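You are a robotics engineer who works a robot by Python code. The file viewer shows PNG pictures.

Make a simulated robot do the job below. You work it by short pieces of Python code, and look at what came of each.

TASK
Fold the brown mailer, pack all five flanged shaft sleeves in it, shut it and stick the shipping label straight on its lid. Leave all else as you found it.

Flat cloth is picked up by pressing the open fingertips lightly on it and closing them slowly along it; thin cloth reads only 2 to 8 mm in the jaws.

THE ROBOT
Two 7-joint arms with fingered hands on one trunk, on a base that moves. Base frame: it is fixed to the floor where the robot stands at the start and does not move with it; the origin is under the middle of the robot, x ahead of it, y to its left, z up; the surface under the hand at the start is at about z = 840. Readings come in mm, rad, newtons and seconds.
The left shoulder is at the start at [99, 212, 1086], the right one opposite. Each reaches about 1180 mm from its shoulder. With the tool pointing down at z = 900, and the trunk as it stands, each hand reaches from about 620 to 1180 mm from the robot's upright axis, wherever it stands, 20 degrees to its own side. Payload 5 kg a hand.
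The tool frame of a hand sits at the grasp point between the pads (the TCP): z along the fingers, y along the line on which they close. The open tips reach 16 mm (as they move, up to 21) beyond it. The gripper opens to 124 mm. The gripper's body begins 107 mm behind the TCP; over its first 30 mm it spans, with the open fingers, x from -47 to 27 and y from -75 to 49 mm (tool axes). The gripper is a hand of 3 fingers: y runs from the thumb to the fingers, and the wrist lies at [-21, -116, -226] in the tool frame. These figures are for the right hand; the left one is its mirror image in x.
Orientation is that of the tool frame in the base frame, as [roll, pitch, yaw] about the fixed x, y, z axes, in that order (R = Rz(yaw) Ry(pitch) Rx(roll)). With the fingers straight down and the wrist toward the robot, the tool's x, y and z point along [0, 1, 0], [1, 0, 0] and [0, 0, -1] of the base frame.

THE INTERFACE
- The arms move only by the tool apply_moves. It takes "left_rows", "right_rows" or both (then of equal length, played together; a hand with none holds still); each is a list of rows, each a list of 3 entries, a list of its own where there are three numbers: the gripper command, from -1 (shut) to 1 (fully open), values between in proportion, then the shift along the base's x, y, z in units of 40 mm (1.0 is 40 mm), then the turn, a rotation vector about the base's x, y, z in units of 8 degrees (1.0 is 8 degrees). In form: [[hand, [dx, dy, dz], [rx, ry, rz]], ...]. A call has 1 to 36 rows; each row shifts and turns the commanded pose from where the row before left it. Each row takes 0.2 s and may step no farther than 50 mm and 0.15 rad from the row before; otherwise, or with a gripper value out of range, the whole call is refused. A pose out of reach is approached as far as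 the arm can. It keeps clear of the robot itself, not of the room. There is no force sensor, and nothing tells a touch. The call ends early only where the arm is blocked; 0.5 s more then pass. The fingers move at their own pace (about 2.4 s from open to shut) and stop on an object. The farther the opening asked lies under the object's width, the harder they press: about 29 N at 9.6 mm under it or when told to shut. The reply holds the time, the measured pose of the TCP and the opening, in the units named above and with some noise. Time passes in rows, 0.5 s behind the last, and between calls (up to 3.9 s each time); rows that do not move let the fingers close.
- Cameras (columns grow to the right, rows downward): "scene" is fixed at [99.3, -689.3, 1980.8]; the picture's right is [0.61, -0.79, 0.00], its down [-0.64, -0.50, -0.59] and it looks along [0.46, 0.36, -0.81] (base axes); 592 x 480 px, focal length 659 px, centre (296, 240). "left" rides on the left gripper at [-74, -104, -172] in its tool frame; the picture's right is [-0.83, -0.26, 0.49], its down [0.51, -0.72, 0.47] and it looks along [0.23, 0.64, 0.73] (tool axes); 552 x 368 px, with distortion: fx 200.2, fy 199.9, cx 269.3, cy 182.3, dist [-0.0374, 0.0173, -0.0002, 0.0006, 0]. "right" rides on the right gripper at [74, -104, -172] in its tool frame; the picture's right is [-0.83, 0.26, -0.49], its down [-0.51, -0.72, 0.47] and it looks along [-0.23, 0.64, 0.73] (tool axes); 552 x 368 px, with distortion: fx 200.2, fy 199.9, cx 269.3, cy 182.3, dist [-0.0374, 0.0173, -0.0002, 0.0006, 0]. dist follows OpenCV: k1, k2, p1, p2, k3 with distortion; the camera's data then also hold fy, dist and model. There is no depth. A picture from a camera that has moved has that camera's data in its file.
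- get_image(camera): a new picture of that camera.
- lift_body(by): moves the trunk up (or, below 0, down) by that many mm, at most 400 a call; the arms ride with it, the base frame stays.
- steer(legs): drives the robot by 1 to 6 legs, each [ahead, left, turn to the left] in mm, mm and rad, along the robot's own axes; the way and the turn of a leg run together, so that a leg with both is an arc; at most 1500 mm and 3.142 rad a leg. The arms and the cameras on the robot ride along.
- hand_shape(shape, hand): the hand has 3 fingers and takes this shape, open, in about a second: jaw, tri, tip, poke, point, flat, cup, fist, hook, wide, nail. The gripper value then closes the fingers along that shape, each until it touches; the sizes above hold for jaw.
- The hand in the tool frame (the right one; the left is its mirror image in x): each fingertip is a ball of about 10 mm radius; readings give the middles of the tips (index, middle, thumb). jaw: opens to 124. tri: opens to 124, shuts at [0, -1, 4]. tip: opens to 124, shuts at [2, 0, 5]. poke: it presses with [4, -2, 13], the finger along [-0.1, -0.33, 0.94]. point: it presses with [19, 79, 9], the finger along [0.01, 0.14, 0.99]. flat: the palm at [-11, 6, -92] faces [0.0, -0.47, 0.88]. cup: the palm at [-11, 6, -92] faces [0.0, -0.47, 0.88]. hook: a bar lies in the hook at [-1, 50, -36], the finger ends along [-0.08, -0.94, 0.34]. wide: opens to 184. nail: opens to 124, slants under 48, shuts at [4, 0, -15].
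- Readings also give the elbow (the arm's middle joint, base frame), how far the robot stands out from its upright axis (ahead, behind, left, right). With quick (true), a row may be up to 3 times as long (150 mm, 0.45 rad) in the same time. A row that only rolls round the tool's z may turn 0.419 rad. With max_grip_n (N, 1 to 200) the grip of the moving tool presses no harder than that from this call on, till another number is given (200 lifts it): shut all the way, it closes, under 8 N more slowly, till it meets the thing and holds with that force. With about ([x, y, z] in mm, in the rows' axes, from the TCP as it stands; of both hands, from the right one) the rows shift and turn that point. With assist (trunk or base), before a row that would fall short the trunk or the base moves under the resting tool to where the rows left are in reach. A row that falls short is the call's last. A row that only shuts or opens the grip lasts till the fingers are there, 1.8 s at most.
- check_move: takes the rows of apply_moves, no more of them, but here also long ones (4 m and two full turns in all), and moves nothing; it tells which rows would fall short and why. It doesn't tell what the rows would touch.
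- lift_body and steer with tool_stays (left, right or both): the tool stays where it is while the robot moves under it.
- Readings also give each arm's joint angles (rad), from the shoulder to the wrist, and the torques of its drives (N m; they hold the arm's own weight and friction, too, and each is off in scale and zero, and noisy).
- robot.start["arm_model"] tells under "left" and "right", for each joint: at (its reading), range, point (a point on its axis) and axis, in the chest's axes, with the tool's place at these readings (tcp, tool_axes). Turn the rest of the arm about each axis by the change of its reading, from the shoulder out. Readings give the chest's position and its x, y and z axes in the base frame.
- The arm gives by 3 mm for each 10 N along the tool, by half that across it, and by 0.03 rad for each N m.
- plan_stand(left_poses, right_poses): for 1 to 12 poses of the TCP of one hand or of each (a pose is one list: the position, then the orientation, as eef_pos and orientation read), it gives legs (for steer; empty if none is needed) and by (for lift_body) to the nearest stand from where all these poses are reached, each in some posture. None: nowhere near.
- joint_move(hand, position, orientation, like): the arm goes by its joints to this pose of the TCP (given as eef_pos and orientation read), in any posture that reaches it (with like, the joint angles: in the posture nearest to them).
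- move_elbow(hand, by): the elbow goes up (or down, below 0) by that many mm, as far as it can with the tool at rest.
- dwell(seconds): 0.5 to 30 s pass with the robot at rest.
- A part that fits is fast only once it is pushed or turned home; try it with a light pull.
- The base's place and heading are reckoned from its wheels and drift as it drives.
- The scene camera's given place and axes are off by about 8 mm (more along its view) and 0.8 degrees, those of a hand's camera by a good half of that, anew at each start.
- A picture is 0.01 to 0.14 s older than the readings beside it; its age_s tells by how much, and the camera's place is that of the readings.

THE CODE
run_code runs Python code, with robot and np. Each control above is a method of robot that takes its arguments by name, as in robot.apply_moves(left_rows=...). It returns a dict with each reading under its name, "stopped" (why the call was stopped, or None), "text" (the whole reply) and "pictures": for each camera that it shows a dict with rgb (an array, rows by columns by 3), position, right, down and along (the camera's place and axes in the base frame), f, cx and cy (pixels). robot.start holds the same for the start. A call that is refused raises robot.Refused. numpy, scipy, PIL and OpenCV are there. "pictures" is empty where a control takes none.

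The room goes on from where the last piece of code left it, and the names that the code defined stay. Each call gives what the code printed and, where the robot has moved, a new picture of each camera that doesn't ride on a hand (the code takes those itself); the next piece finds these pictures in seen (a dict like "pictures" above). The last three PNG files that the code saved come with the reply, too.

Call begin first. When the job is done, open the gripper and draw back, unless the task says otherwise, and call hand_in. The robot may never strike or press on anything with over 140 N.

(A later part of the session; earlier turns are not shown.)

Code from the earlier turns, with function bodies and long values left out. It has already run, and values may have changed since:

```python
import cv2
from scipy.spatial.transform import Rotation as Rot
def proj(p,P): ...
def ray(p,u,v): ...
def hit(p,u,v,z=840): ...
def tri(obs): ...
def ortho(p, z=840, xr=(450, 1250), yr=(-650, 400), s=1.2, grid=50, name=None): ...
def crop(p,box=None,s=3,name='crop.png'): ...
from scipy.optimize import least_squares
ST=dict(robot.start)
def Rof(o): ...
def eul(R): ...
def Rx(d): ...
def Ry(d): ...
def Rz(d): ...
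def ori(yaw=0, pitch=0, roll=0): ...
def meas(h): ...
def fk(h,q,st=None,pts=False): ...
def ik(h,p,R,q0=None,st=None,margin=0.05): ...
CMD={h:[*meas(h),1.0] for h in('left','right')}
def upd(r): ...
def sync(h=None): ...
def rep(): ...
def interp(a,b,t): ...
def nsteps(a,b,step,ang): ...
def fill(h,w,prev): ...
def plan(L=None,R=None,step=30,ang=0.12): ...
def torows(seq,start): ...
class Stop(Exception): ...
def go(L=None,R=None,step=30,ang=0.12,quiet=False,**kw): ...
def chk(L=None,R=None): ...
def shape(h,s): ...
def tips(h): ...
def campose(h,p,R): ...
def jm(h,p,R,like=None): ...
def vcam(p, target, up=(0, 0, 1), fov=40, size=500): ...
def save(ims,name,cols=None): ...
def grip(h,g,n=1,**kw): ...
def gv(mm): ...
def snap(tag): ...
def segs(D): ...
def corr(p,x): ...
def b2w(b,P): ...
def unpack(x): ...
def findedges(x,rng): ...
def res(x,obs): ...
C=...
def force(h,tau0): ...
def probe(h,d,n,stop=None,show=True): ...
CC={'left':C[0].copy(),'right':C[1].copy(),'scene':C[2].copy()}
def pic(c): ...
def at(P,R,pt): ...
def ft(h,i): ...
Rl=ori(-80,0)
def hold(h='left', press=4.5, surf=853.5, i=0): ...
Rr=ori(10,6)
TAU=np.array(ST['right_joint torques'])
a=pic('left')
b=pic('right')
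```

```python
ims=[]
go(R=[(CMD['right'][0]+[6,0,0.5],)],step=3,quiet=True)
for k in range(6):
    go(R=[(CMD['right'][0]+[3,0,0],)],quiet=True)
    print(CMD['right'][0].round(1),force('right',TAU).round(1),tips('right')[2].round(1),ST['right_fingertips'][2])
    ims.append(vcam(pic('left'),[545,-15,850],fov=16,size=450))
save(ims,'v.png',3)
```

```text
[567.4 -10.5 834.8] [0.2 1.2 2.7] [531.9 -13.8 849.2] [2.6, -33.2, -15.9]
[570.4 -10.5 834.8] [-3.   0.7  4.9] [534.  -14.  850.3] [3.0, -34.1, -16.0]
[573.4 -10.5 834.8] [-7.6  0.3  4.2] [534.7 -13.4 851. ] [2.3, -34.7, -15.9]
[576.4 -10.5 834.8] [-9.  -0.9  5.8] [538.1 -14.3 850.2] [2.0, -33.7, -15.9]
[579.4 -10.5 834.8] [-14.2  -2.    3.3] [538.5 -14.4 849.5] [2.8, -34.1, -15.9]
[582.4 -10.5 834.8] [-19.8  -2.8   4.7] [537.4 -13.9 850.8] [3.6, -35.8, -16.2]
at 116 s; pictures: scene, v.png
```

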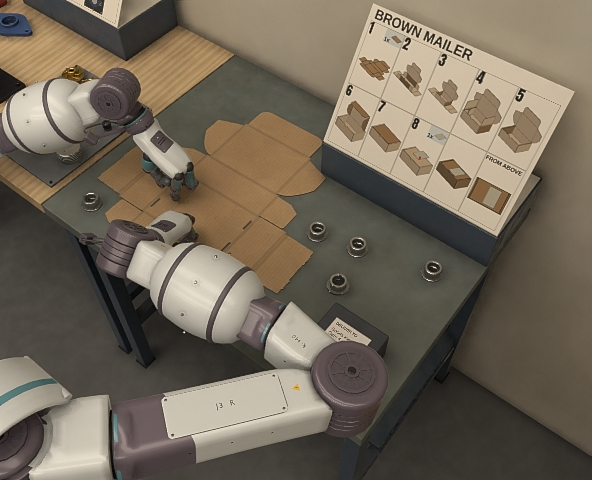

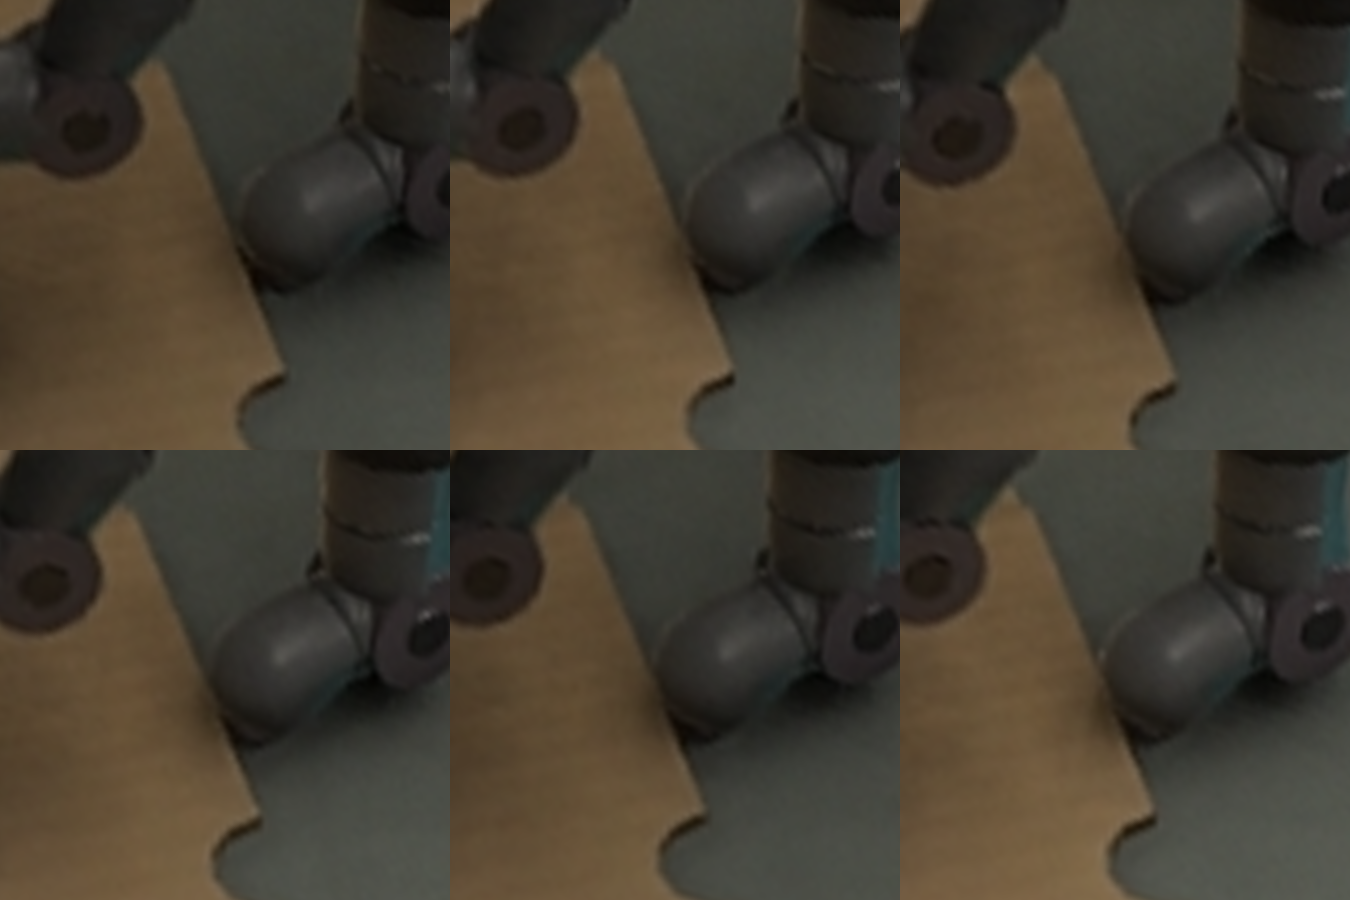

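```python
ims=[]
for d in([-3,0,1],[0,0,3],[0,0,3],[0.5,0,4],[1,0,4],[1.5,0,4]):
    go(R=[(CMD['right'][0]+d,)],quiet=True)
    print(CMD['right'][0].round(1),force('right',TAU).round(1),tips('right')[2].round(1),ST['right_fingertips'][2])
    ims.append(vcam(pic('left'),[550,-15,855],fov=20,size=450))
save(ims,'v.png',3)
```

```text
[579.4 -10.5 835.8] [-15.4  -1.8   1.4] [537.5 -14.2 850.7] [3.0, -34.9, -16.0]
[579.4 -10.5 838.8] [-18.2  -2.   -0.5] [538.3 -13.3 850.3] [3.4, -33.4, -16.2]
[579.4 -10.5 841.8] [-18.   -1.1  -2.4] [537.7 -14.6 855.2] [3.4, -33.4, -16.2]
[579.9 -10.5 845.8] [-18.4  -1.   -1.2] [539.  -12.3 860. ] [4.5, -32.2, -17.1]
[580.9 -10.5 849.8] [-20.4  -3.5   0.5] [538.9 -13.1 862.2] [4.3, -34.0, -16.7]
[582.4 -10.5 853.8] [-20.   -0.5  -1.6] [538.8 -13.  867.5] [3.6, -33.9, -16.3]
at 120 s; pictures: scene, v.png
```

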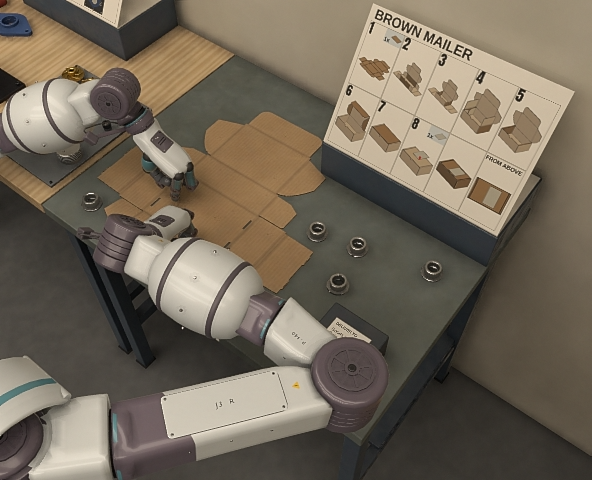

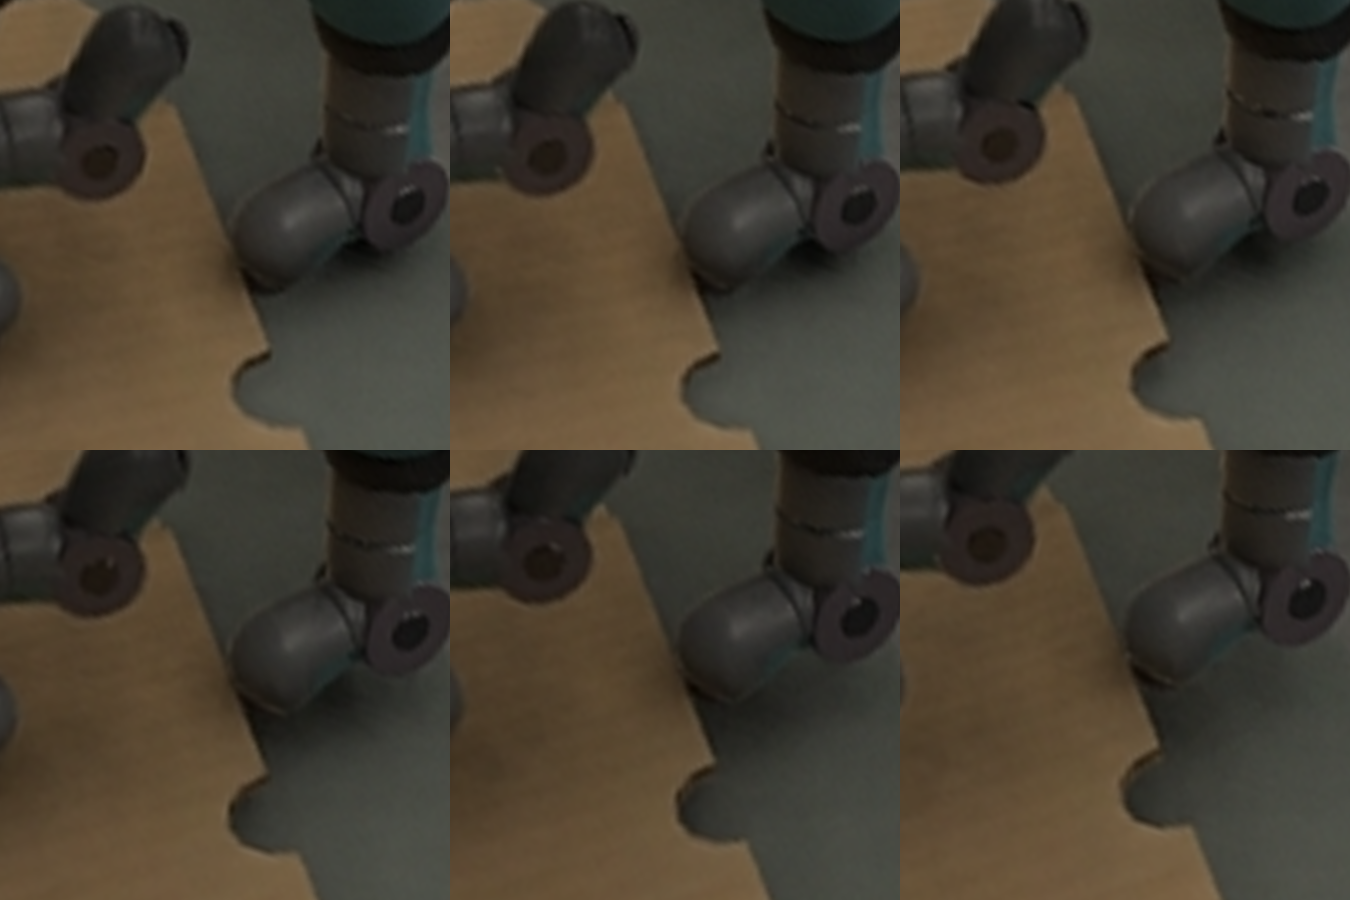

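```python
ims=[];tt=np.array([3.6,-33.5,-16.5])
for grp in([18,24,30],[36,42,48],[54,60,66]):
    W=[(at([619.5-69.5*np.cos(np.radians(a))-7,-14,843+69.5*np.sin(np.radians(a))+7],Rr,tt),Rr) for a in grp]
    go(R=W,quiet=True)
    print(grp,force('right',TAU).round(1),tips('right')[2].round(1),ST['right_fingertips'][2])
    ims.append(vcam(pic('left'),[590,-15,875],fov=40,size=500))
save(ims,'v.png',3)
```

```text
[18, 24, 30] [-17.4  -1.4   5.5] [548.2 -12.1 889.9] [3.2, -31.8, -18.0]
[36, 42, 48] [-11.5   0.4   5.9] [563.9 -13.4 907.2] [2.4, -32.2, -17.9]
[54, 60, 66] [-7.   1.7  6.6] [585.6 -12.3 918.4] [3.2, -30.1, -16.8]
at 123 s; pictures: scene, v.png
```

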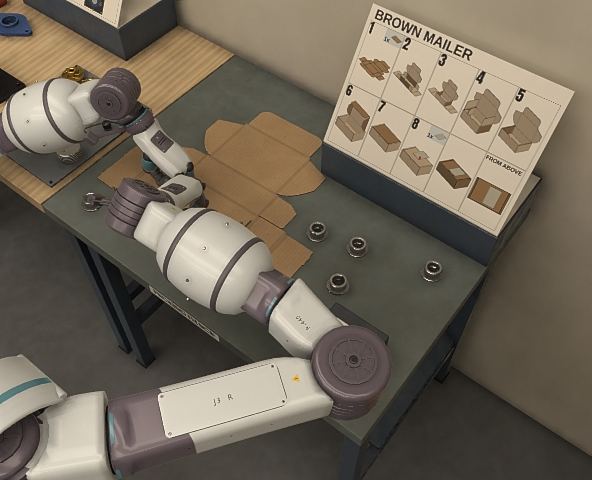

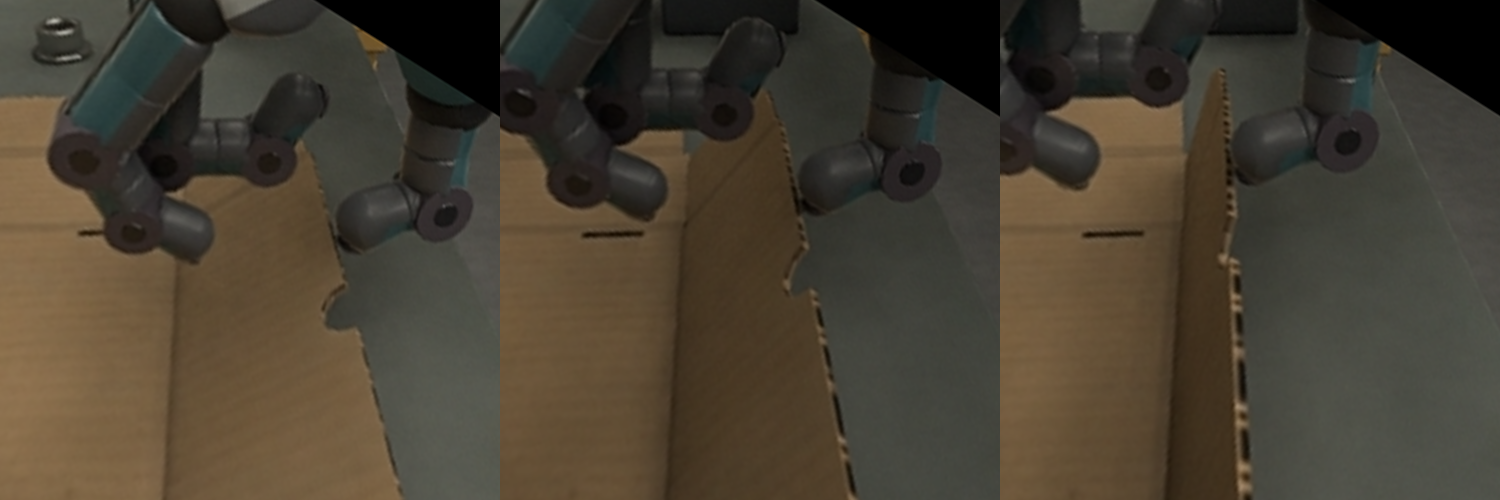

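```python
BU,BV=68.3,109.5
def hinge(p,ax,deg):
    T=np.eye(4);R=Rot.from_rotvec(np.array(ax,float)*np.radians(deg)).as_matrix();T[:3,:3]=R;T[:3,3]=np.array(p,float)-R@np.array(p,float);return T
def panels(B):
    g=lambda k:B.get(k,0.)
    T0=np.eye(4);T0[:3,:3]=Rz(B['yaw'])@Ry(g('pitch'))@Rx(g('roll'));T0[:3,3]=[B['x'],B['y'],B.get('z',843)]
    o={}
    o['bot']=(T0,[(-BU,-BV),(BU,-BV),(BU,BV),(-BU,BV)])
    TF=T0@hinge((-BU,0,0),(0,1,0),g('F'));o['F']=(TF,[(-BU,-105.5),(-141.2,-105.5),(-141.2,-10.5),(-134,-7.5),(-131,0),(-134,7.5),(-141.2,10.5),(-141.2,105.5),(-BU,105.5)])
    TB=T0@hinge((BU,0,0),(0,-1,0),g('B'));o['B']=(TB,[(BU,-105.5),(142.6,-105.5),(142.6,105.5),(BU,105.5)])
    TL=TB@hinge((142.6,0,0),(0,-1,0),g('lid'));o['lid']=(TL,[(142.6,-98.5),(275.6,-98.5),(275.6,98.5),(142.6,98.5)])
    TT=TL@hinge((275.6,0,0),(0,-1,0),g('T'));o['T']=(TT,[(275.6,-93.5),(322,-93.5),(337,-88),(343,-73),(343,73),(337,88),(322,93.5),(275.6,93.5)])
    for s,n in((1,'L'),(-1,'R')):
        o['eF'+n]=(TF@hinge((0,s*105.5,0),(s,0,0),g('eF'+n)),[(-71.5,s*105.5),(-71.5,s*165),(-75,s*169),(-123,s*169),(-137,s*145),(-140,s*105.5)])
        o['eB'+n]=(TB@hinge((0,s*105.5,0),(s,0,0),g('eB'+n)),[(71.5,s*105.5),(71.5,s*165),(75,s*169),(123,s*169),(137,s*145),(140,s*105.5)])
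        o['w'+n]=(TL@hinge((0,s*98.5,0),(s,0,0),g('w'+n)),[(144,s*98.5),(148,s*113),(158,s*130),(177,s*147),(200,s*162),(247,s*162),(269,s*98.5)])
        TS=T0@hinge((0,s*BV,0),(s,0,0),g('S'+n));o['S'+n]=(TS,[(-70,s*BV),(-70,s*181),(70,s*181),(70,s*BV)])
        TM=TS@hinge((0,s*181,0),(s,0,0),g('I'+n)/2);TI=TM@hinge((0,s*187,0),(s,0,0),g('I'+n)/2)
        o['I'+n]=(TI,[(-66,s*187),(-63.5,s*258.2),(63.5,s*258.2),(66,s*187)])
        for k,u in enumerate((1,-1)): o['sl%d'%k+n]=(T0,[(u*22,s*99.5),(u*50.5,s*99.5),(u*50.5,s*104),(u*22,s*104)])
    return o
def pw(B,name,uv,h=0.):
    T=panels(B)[name][0];uv=np.atleast_2d(np.array(uv,float));P=np.c_[uv,np.full(len(uv),h)]@T[:3,:3].T+T[:3,3]
    return P[0] if len(P)==1 else P
def over(p,B,only=None,col=(0,255,0),alpha=0.5):
    im0=np.ascontiguousarray(p['rgb']);im=im0.copy()
    for k,(T,pl) in panels(B).items():
        if only and k not in only:continue
        pl=np.array(pl+pl[:1],float);pts=np.concatenate([a+(b-a)*np.linspace(0,1,8)[:,None] for a,b in zip(pl[:-1],pl[1:])])
        uv=proj(p,np.c_[pts,np.zeros(len(pts))]@T[:3,:3].T+T[:3,3])
        for a,b in zip(uv[:-1],uv[1:]):
            if max(abs(a).max(),abs(b).max())<3000: cv2.line(im,tuple((a*16).astype(int).tolist()),tuple((b*16).astype(int).tolist()),col,1,cv2.LINE_AA,4)
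    q=dict(p);q['rgb']=cv2.addWeighted(im0,1-alpha,im,alpha,0);return q
def fitB(B,free,obs):
    # obs: (picture,panel,(u,v),(px,py))
    def f(x):
        b=dict(B);b.update(zip(free,x));return np.concatenate([proj(p,pw(b,n,uv))-px for p,n,uv,px in obs])
    s=least_squares(f,[B.get(k,0.) for k in free]);b=dict(B);b.update(zip(free,[round(float(v),1) for v in s.x]));print({k:b[k] for k in free},'res',s.fun.round(1));return b
BX=dict(x=687,y=28,yaw=2,F=45)
go(R=[(CMD['right'][0]+[-6,0,6],),(CMD['right'][0]+[-35,0,8],)],step=8,quiet=True)
a=pic('left');s=pic('scene')
va=vcam(a,[610,30,865],fov=75,size=900);vs=vcam(s,[760,20,850],fov=25,size=900)
save([over(va,BX),over(vs,BX)],'v.png')
```

```text
at 125 s; pictures: scene, v.png
```

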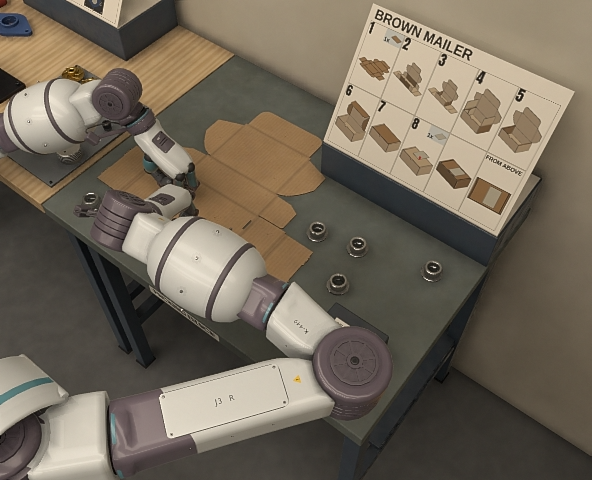

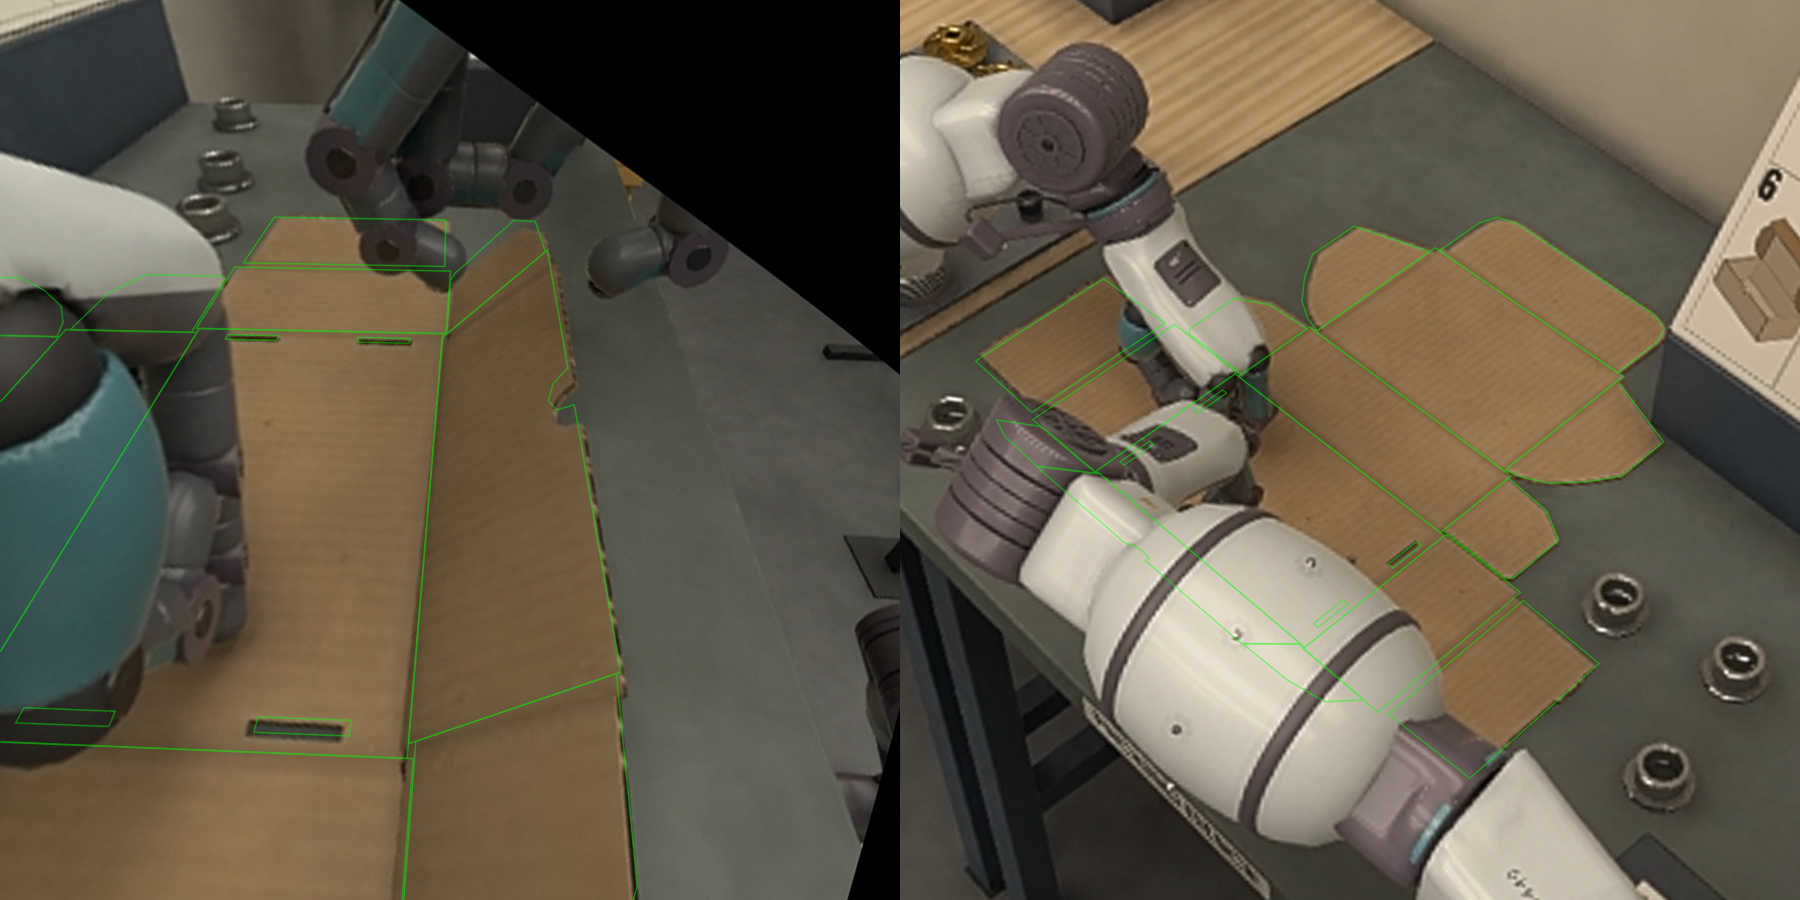

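```python
BX.update(x=687.5,y=28.5,F=42)
def W_(B,**k): b=dict(B);b.update(k);return b
tt=np.array([3.3,-33,-17])
def thF(a,r=55,v=-40): return at(pw(W_(BX,F=a),'F',(-BU-r,v),-11),Rr,tt)
go(R=[(at([543,-14,920],Rr,tt),),(at([543,-14,876],Rr,tt),),(thF(38),)],step=15,quiet=True)
TAU=np.array(ST['right_joint torques']);ims=[]
for grp in([45,55,65,75],[85,95],[105,115]):
    go(R=[(thF(a),) for a in grp],quiet=True)
    print(grp,force('right',TAU).round(1),tips('right')[2].round(1),ST['right_fingertips'][2])
    ims.append(over(vcam(pic('left'),[610,10,875],fov=60,size=500),W_(BX,F=grp[-1]),['F','bot']))
go(R=[(thF(a),) for a in(105,95,85,75)],quiet=True)
ims.append(over(vcam(pic('left'),[610,10,875],fov=60,size=500),W_(BX,F=90),['F','bot']))
save(ims,'v.png',2)
```

```text
[45, 55, 65, 75] [-2.9 -0.1 -3.4] [597.1 -16.  891.8] [3.3, -33.5, -16.3]
[85, 95] [-3.2 -0.2 -4.2] [615.2 -13.2 898. ] [3.3, -33.5, -16.3]
[105, 115] [-4.3  0.3 -2. ] [637.  -14.5 899.2] [1.9, -32.4, -16.8]
at 131 s; pictures: scene, v.png
```

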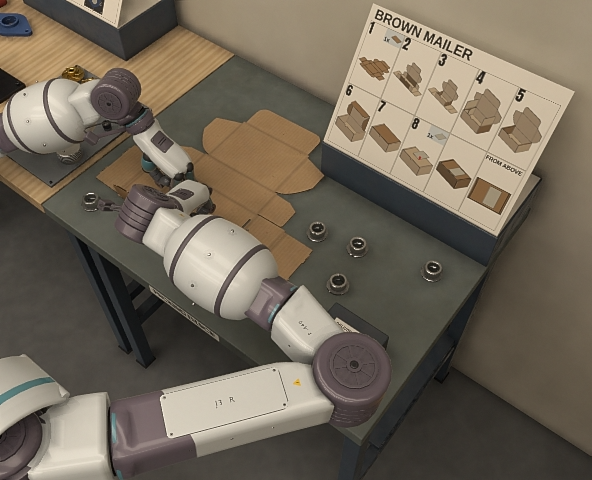

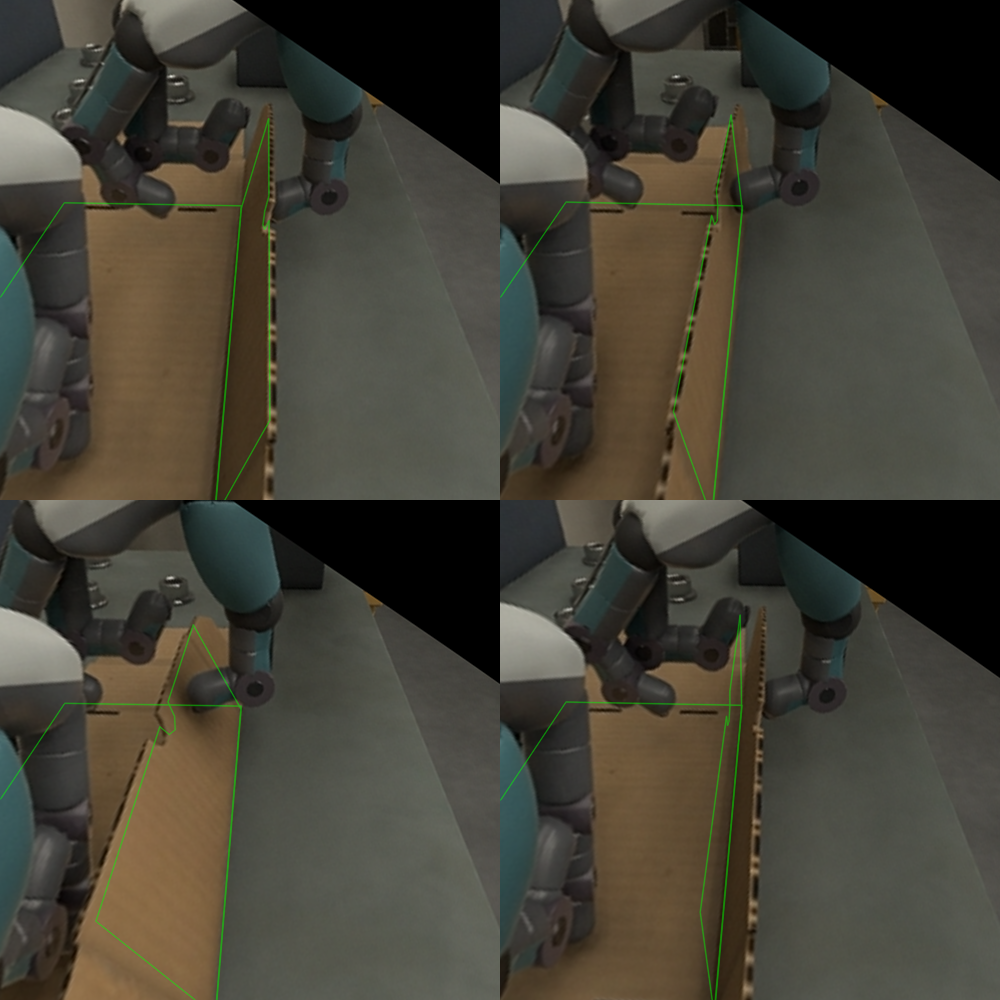

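```python
go(R=[(thF(a),) for a in(68,62)],quiet=True)
a=pic('left');robot.dwell(seconds=10);a2=pic('left');s=pic('scene')
BX.update(F=75,yaw=3,x=689)
va=vcam(a,[610,30,865],fov=75,size=800);va2=vcam(a2,[610,30,865],fov=75,size=800);vs=vcam(s,[760,20,850],fov=25,size=800)
save([over(va,BX),over(va2,BX)],'v.png');save([over(vs,BX)],'s.png')
```

```text
at 143 s; pictures: scene, v.png, s.png
```

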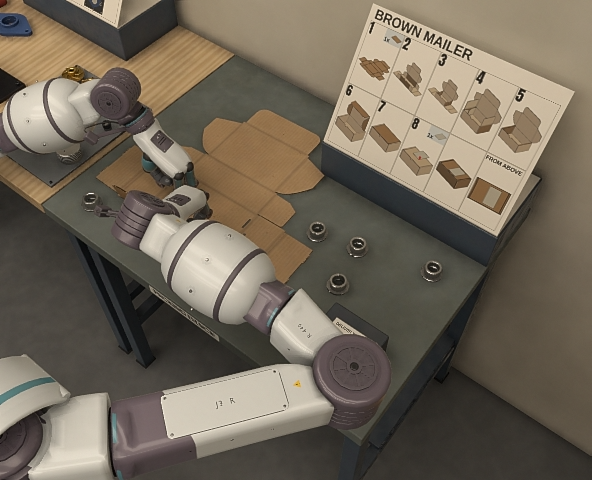

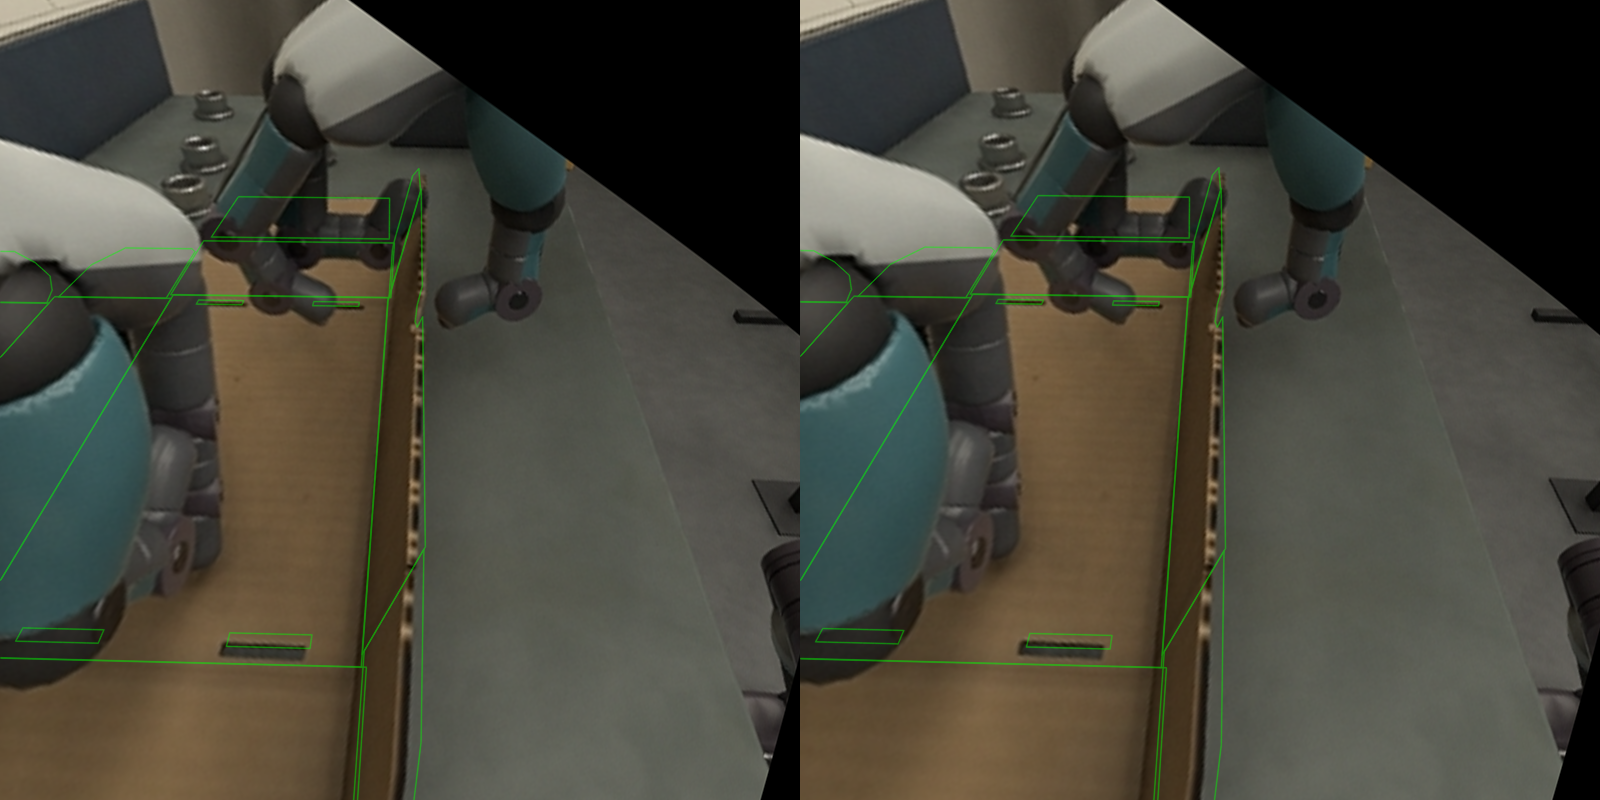

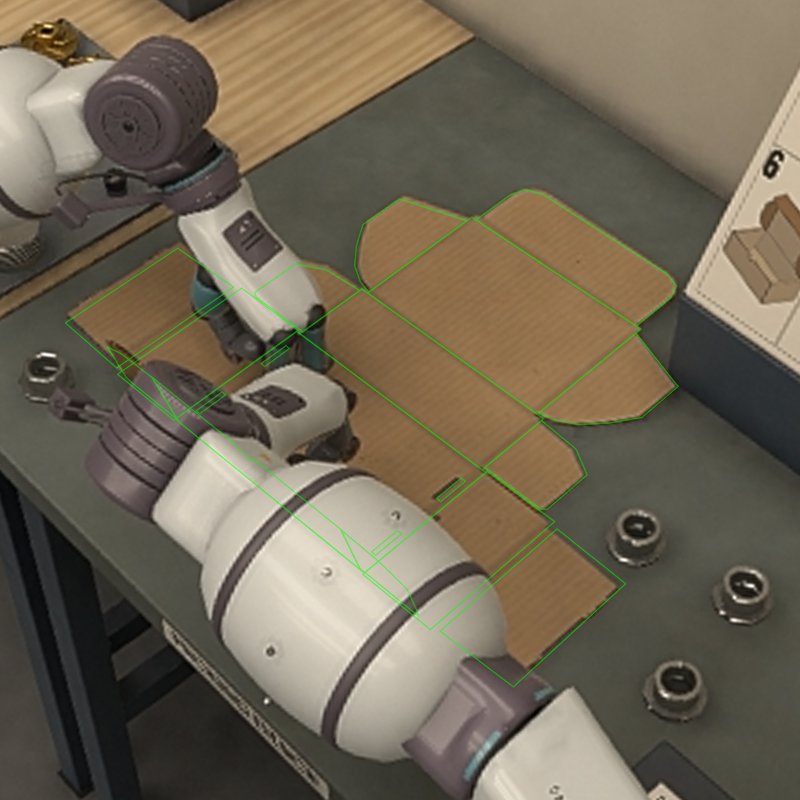

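```python
BX.update(F=78,yaw=3.2,x=689.5,y=31)
go(L=[(CMD['left'][0]+[0,0,20],)],step=8,quiet=True)
go(L=[(at(pw(BX,'bot',(42,50),25),Rl,ft('left',0)),)],quiet=True)
hold('left',8)
def thF(a,r=55,v=-40): return at(pw(W_(BX,F=a),'F',(-BU-r,v),-11),Rr,tt)
ims=[]
go(R=[(thF(a),) for a in(75,85,95,105,115,123,131)],quiet=True)
print(force('right',TAU).round(1),tips('right')[2].round(1))
ims.append(over(vcam(pic('left'),[630,30,875],fov=60,size=700),W_(BX,F=131),['F','bot']))
go(R=[(thF(a),) for a in(120,105,95,85,77)],quiet=True)
ims.append(over(vcam(pic('left'),[630,30,875],fov=60,size=700),W_(BX,F=90),['F','bot']))
save(ims,'v.png',2)
```

```text
hold F [ 0.3 -2.2 15.8] [730.   84.7 853.4] [-4.8, 0.1, 3.7]
[-4.1  0.3 -1.1] [651.1 -12.4 893.3]
at 150 s; pictures: scene, v.png
```

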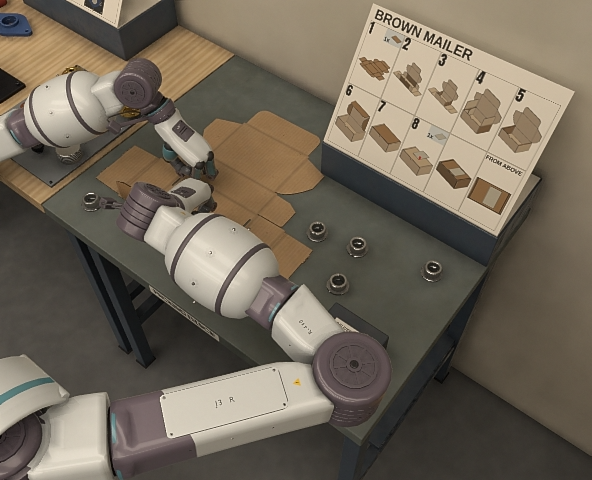

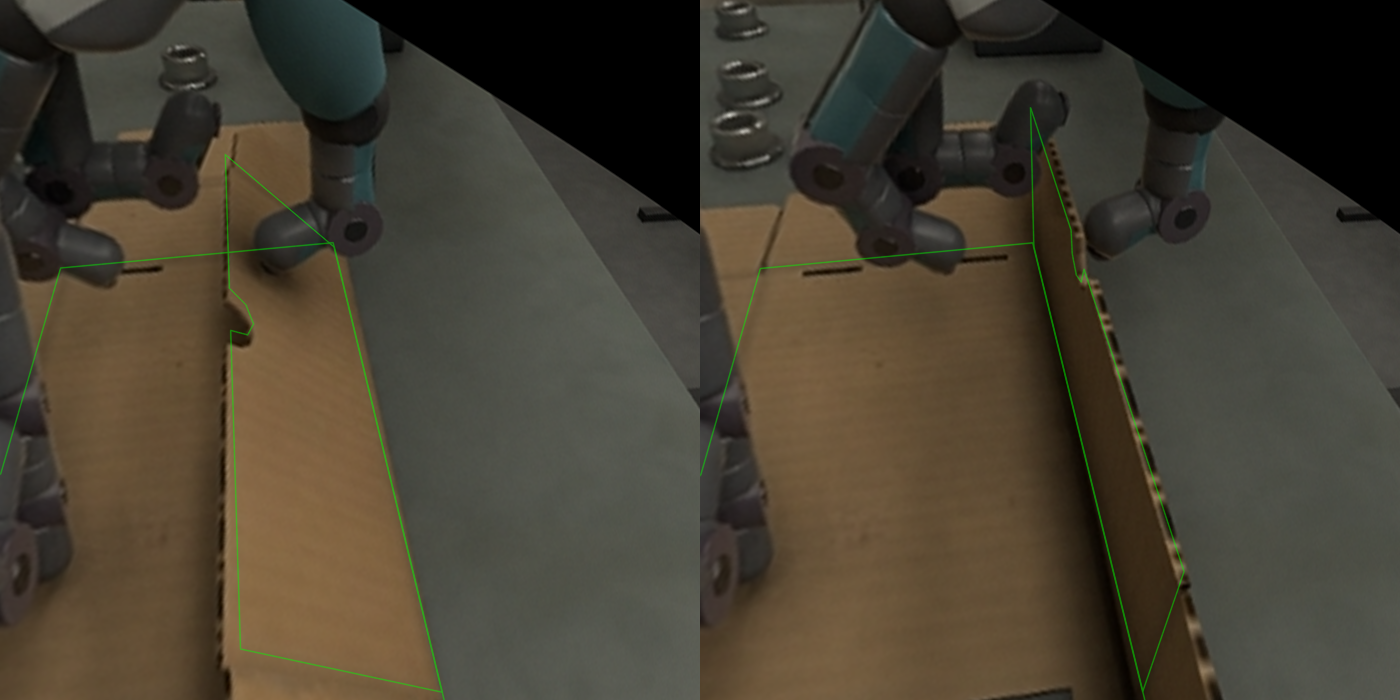

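```python
BX.update(F=88)
go(R=[(CMD['right'][0]+[-3,0,60],),([640,-200,1000],ori(50,0))],L=[(CMD['left'][0]+[0,0,70],),([780,200,1020],ori(-50,0))],quiet=True)
shape('right','poke');shape('left','nail');grip('left',gv(45),3);print(ST['left_fingertips'])
s=pic('scene');a=pic('left')
save([over(vcam(s,[760,20,850],fov=27,size=900),BX),over(vcam(a,[700,30,850],fov=90,size=900),BX)],'s.png')
Rl=ori(3,-3);Rr=ori(65,0)
chk(L=[(at(pw(BX,'T',(360,40),60),Rl,ft('left',0)),Rl),(at(pw(BX,'T',(360,40),10),Rl,ft('left',0)),Rl)],R=[(at(pw(BX,'lid',(165,-50),120),Rr,ft('right',0)),Rr),(at(pw(BX,'lid',(165,-50),10),Rr,ft('right',0)),Rr)])
```

```text
right poke 0.0 [[4.5, 7.2, 5.8], [-13.1, -4.3, -50.8], [13.3, 0.1, -46.9]]
left nail 112.2 [[0.1, 67.6, 4.7], [13.6, -3.7, -57.7], [0.5, -69.3, 3.2]]
[[-2.9, 32.4, -13.7], [13.6, -3.7, -57.7], [-2.2, -34.8, -16.7]]
every row is in reach
left fingertips at the last pose, as now bent (base frame): [[1048.0, 93.0, 851.0], [1013.0, 107.0, 896.0], [981.0, 90.0, 857.0]]
right fingertips at the last pose, as now bent (base frame): [[859.0, -11.0, 854.0], [873.0, -23.0, 915.0], [853.0, -13.0, 908.0]]
at 159 s; pictures: scene, s.png
```

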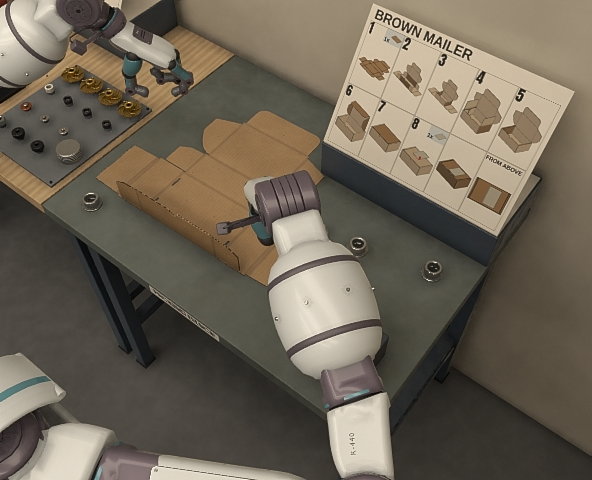

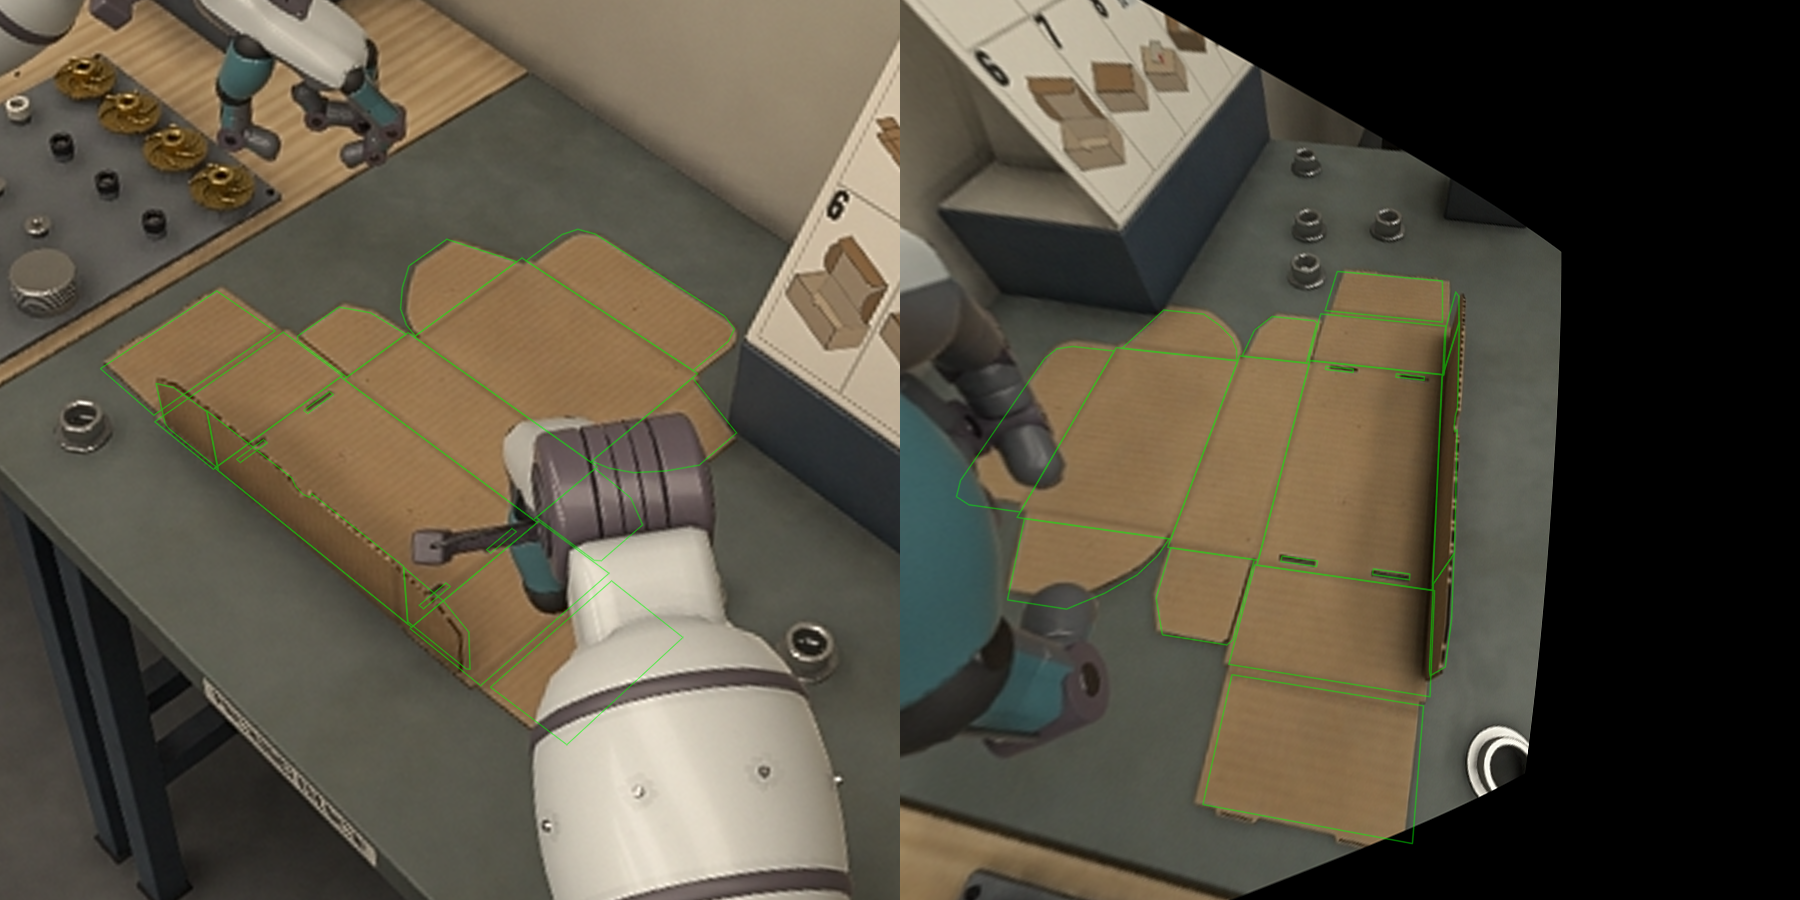

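```python
BX.update(x=689.5,y=31.5,yaw=2.4,F=88)
Rl=ori(0,-1);Rr=ori(65,0);it=ft('left',0)
go(R=[(at(pw(BX,'lid',(60,-100),170),Rr,ft('right',0)),Rr),(at(pw(BX,'lid',(160,-55),120),Rr,ft('right',0)),Rr),(at(pw(BX,'lid',(160,-55),25),Rr,ft('right',0)),Rr)],quiet=True)
hold('right',8,surf=852.5)
go(L=[(at(pw(BX,'T',(300,110),170),Rl,it),Rl),(at(pw(BX,'T',(358,45),100),Rl,it),Rl),(at(pw(BX,'T',(358,45),22),Rl,it),Rl)],quiet=True)
go(L=[(at(pw(BX,'T',(358,45),15),Rl,it),Rl)],step=3)
TAU=np.array(ST['left_joint torques'])
probe('left',(0,0,-1.5),9,stop=lambda p,F,t:F[2]>2.5)
a=pic('left');b=pic('right')
save([over(vcam(a,[1020,85,850],fov=40,size=600),BX),over(vcam(b,[1020,85,850],fov=30,size=600),BX)],'v.png')
```

```text
hold F [ 3.   0.7 14.7] [853.5 -18.8 854.9] [4.4, 0.2, 2.9]
L [1014.2   94.7  843.3] err [ 1.5  0.3 -1.6] ang [0.1 0.  0. ] open 44.9 q [ 1.9   0.37 -1.05  1.15  0.76 -1.32  0.66]
R [856.4 -21.8 855.1] err [ 0.3 -1.8  6.8] ang [0.1 0.  0.2] open 0.0 q [ 2.02  0.57 -1.32  1.46  1.6  -1.08 -0.32]
cmd [1012.7   94.4  843.4] err [ 0.5  1.  -2.3] F [-0.   0.   0.6] tip [1045.8   92.5  854.2] [978.7  93.2 858.4] [-2.9, 32.4, -13.7]
cmd [1012.7   94.4  841.9] err [ 0.9  1.4 -3. ] F [ 0.5 -0.3 -0.4] tip [1046.3   92.9  852. ] [979.1  93.5 856.3] [-2.9, 32.4, -13.7]
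cmd [1012.7   94.4  840.4] err [ 0.5  1.3 -2. ] F [ 0.5 -0.4 -0.5] tip [1045.8   92.8  851.6] [978.7  93.5 855.7] [-2.9, 32.4, -13.7]
cmd [1012.7   94.4  838.9] err [-0.3  2.5 -2.2] F [-0.6 -0.3  0.8] tip [1045.1   94.   849.7] [977.9  94.7 854.1] [-2.9, 32.4, -13.7]
cmd [1012.7   94.4  837.4] err [-0.1  2.  -1.1] F [-1.3 -0.1  2.6] tip [1045.3   93.5  849.3] [978.1  94.2 853.7] [-2.9, 32.4, -13.7]
at 173 s; pictures: scene, v.png
```

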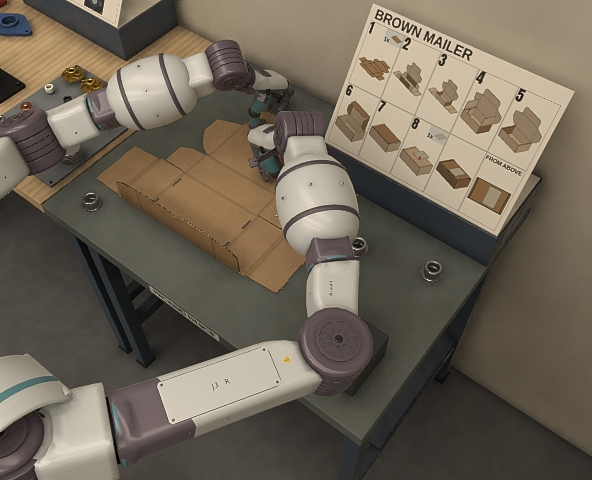

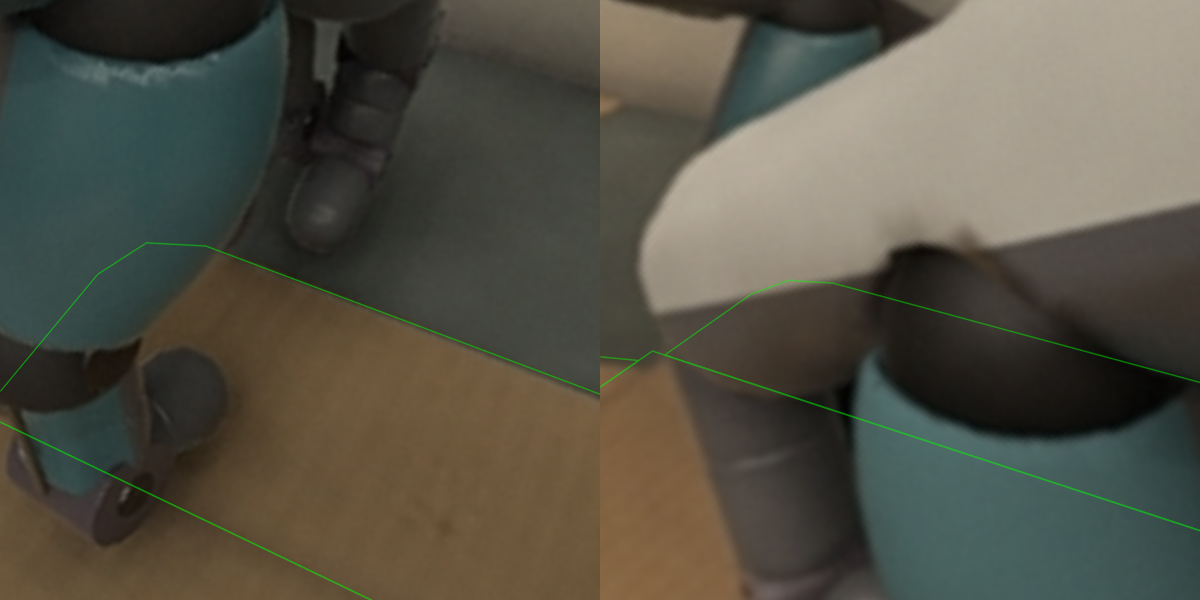

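```python
def tipc(h,pt): return CMD[h][0]+CMD[h][1]@np.array(pt)
P=tipc('left',it);Rl=ori(0,-3);go(L=[(at(P+[0,0,-0.7],Rl,it),Rl)],quiet=True)
print(force('left',TAU).round(1),tips('left').round(1))
probe('left',(-2.5,0,0),8,stop=lambda p,F,t:F[0]>8)
a=pic('left')
save([over(vcam(a,[1020,85,850],fov=40,size=600),BX)],'v.png')
```

```text
[1.  0.4 2.4] [[1047.4   91.7  849.9]
 [1013.6  109.   894.6]
 [ 981.6   92.2  855.2]]
cmd [1009.7   94.4  837.8] err [-0.1  1.3 -0. ] F [ 0.8 -0.7  0.2] tip [1043.    92.7  850.9] [976.3  93.3 855.4] [-2.9, 32.7, -14.8]
cmd [1007.2   94.4  837.8] err [0.9 0.8 0.3] F [ 0.8 -0.8  0.5] tip [1041.5   92.2  851.2] [974.8  92.8 855.7] [-2.9, 32.7, -14.8]
cmd [1004.7   94.4  837.8] err [ 1.4  0.9 -0.7] F [ 0.7 -1.2  0.4] tip [1040.2   91.2  849.4] [972.8  92.9 854.7] [-4.0, 33.4, -14.0]
cmd [1002.2   94.4  837.8] err [ 1.5  1.5 -1.2] F [-0.1 -0.9  0.3] tip [1036.6   93.   848.9] [970.4  93.4 854.2] [-2.9, 32.2, -13.9]
cmd [999.7  94.4 837.8] err [ 1.6  1.4 -0.4] F [ 0.2 -0.5  0.1] tip [1034.8   92.3  850.3] [968.   93.3 855. ] [-3.5, 32.8, -14.6]
cmd [997.2  94.4 837.8] err [ 2.3  2.3 -0.1] F [ 2.2 -1.1  0.9] tip [1033.8   93.5  849.7] [966.2  94.3 855.3] [-3.1, 33.7, -13.7]
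cmd [994.7  94.4 837.8] err [1.7 1.9 0.5] F [ 3.2  0.3 -0.4] tip [1029.1   93.7  850.6] [963.1  93.8 855.9] [-2.6, 32.1, -13.9]
cmd [992.2  94.4 837.8] err [3.  1.9 0.3] F [ 4.2  0.3 -0.4] tip [1028.8   93.4  850.1] [961.9  93.8 855.7] [-2.9, 33.0, -13.7]
at 179 s; pictures: scene, v.png
```

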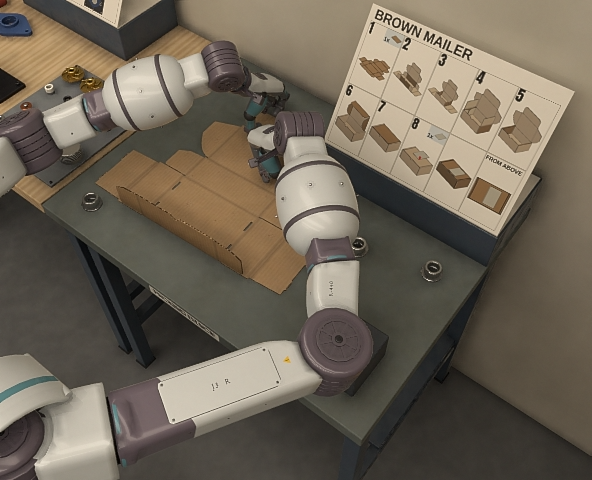

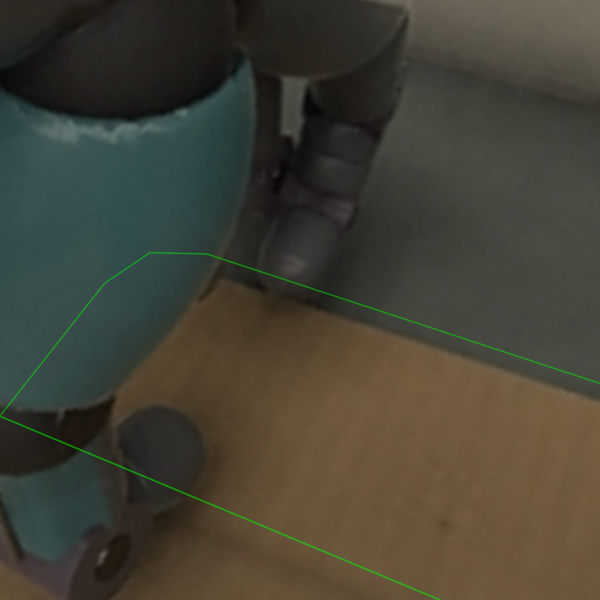

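```python
ims=[];P0=tipc('left',it);print(P0)
def arcT(a,r=64.5): return at([955.5+r*np.cos(np.radians(a))+4.5,P0[1],842+r*np.sin(np.radians(a))+7],Rl,it)
for grp in([3,6,10],[16,22,28]):
    go(L=[(arcT(a),) for a in grp],quiet=True)
    print(grp,force('left',TAU).round(1),tips('left')[0].round(1))
    ims.append(over(vcam(pic('left'),[1000,60,860],fov=50,size=600),W_(BX,T=grp[-1],yaw=4,x=686.5,y=28),['T','lid']))
save(ims,'v.png')
```

```text
[1025.302   91.452  849.8  ]
[3, 6, 10] [-0.2 -0.5  0.2] [1022.2   92.3  860. ]
[16, 22, 28] [-0.3 -0.2  0.9] [1018.2   91.9  880.8]
at 181 s; pictures: scene, v.png
```

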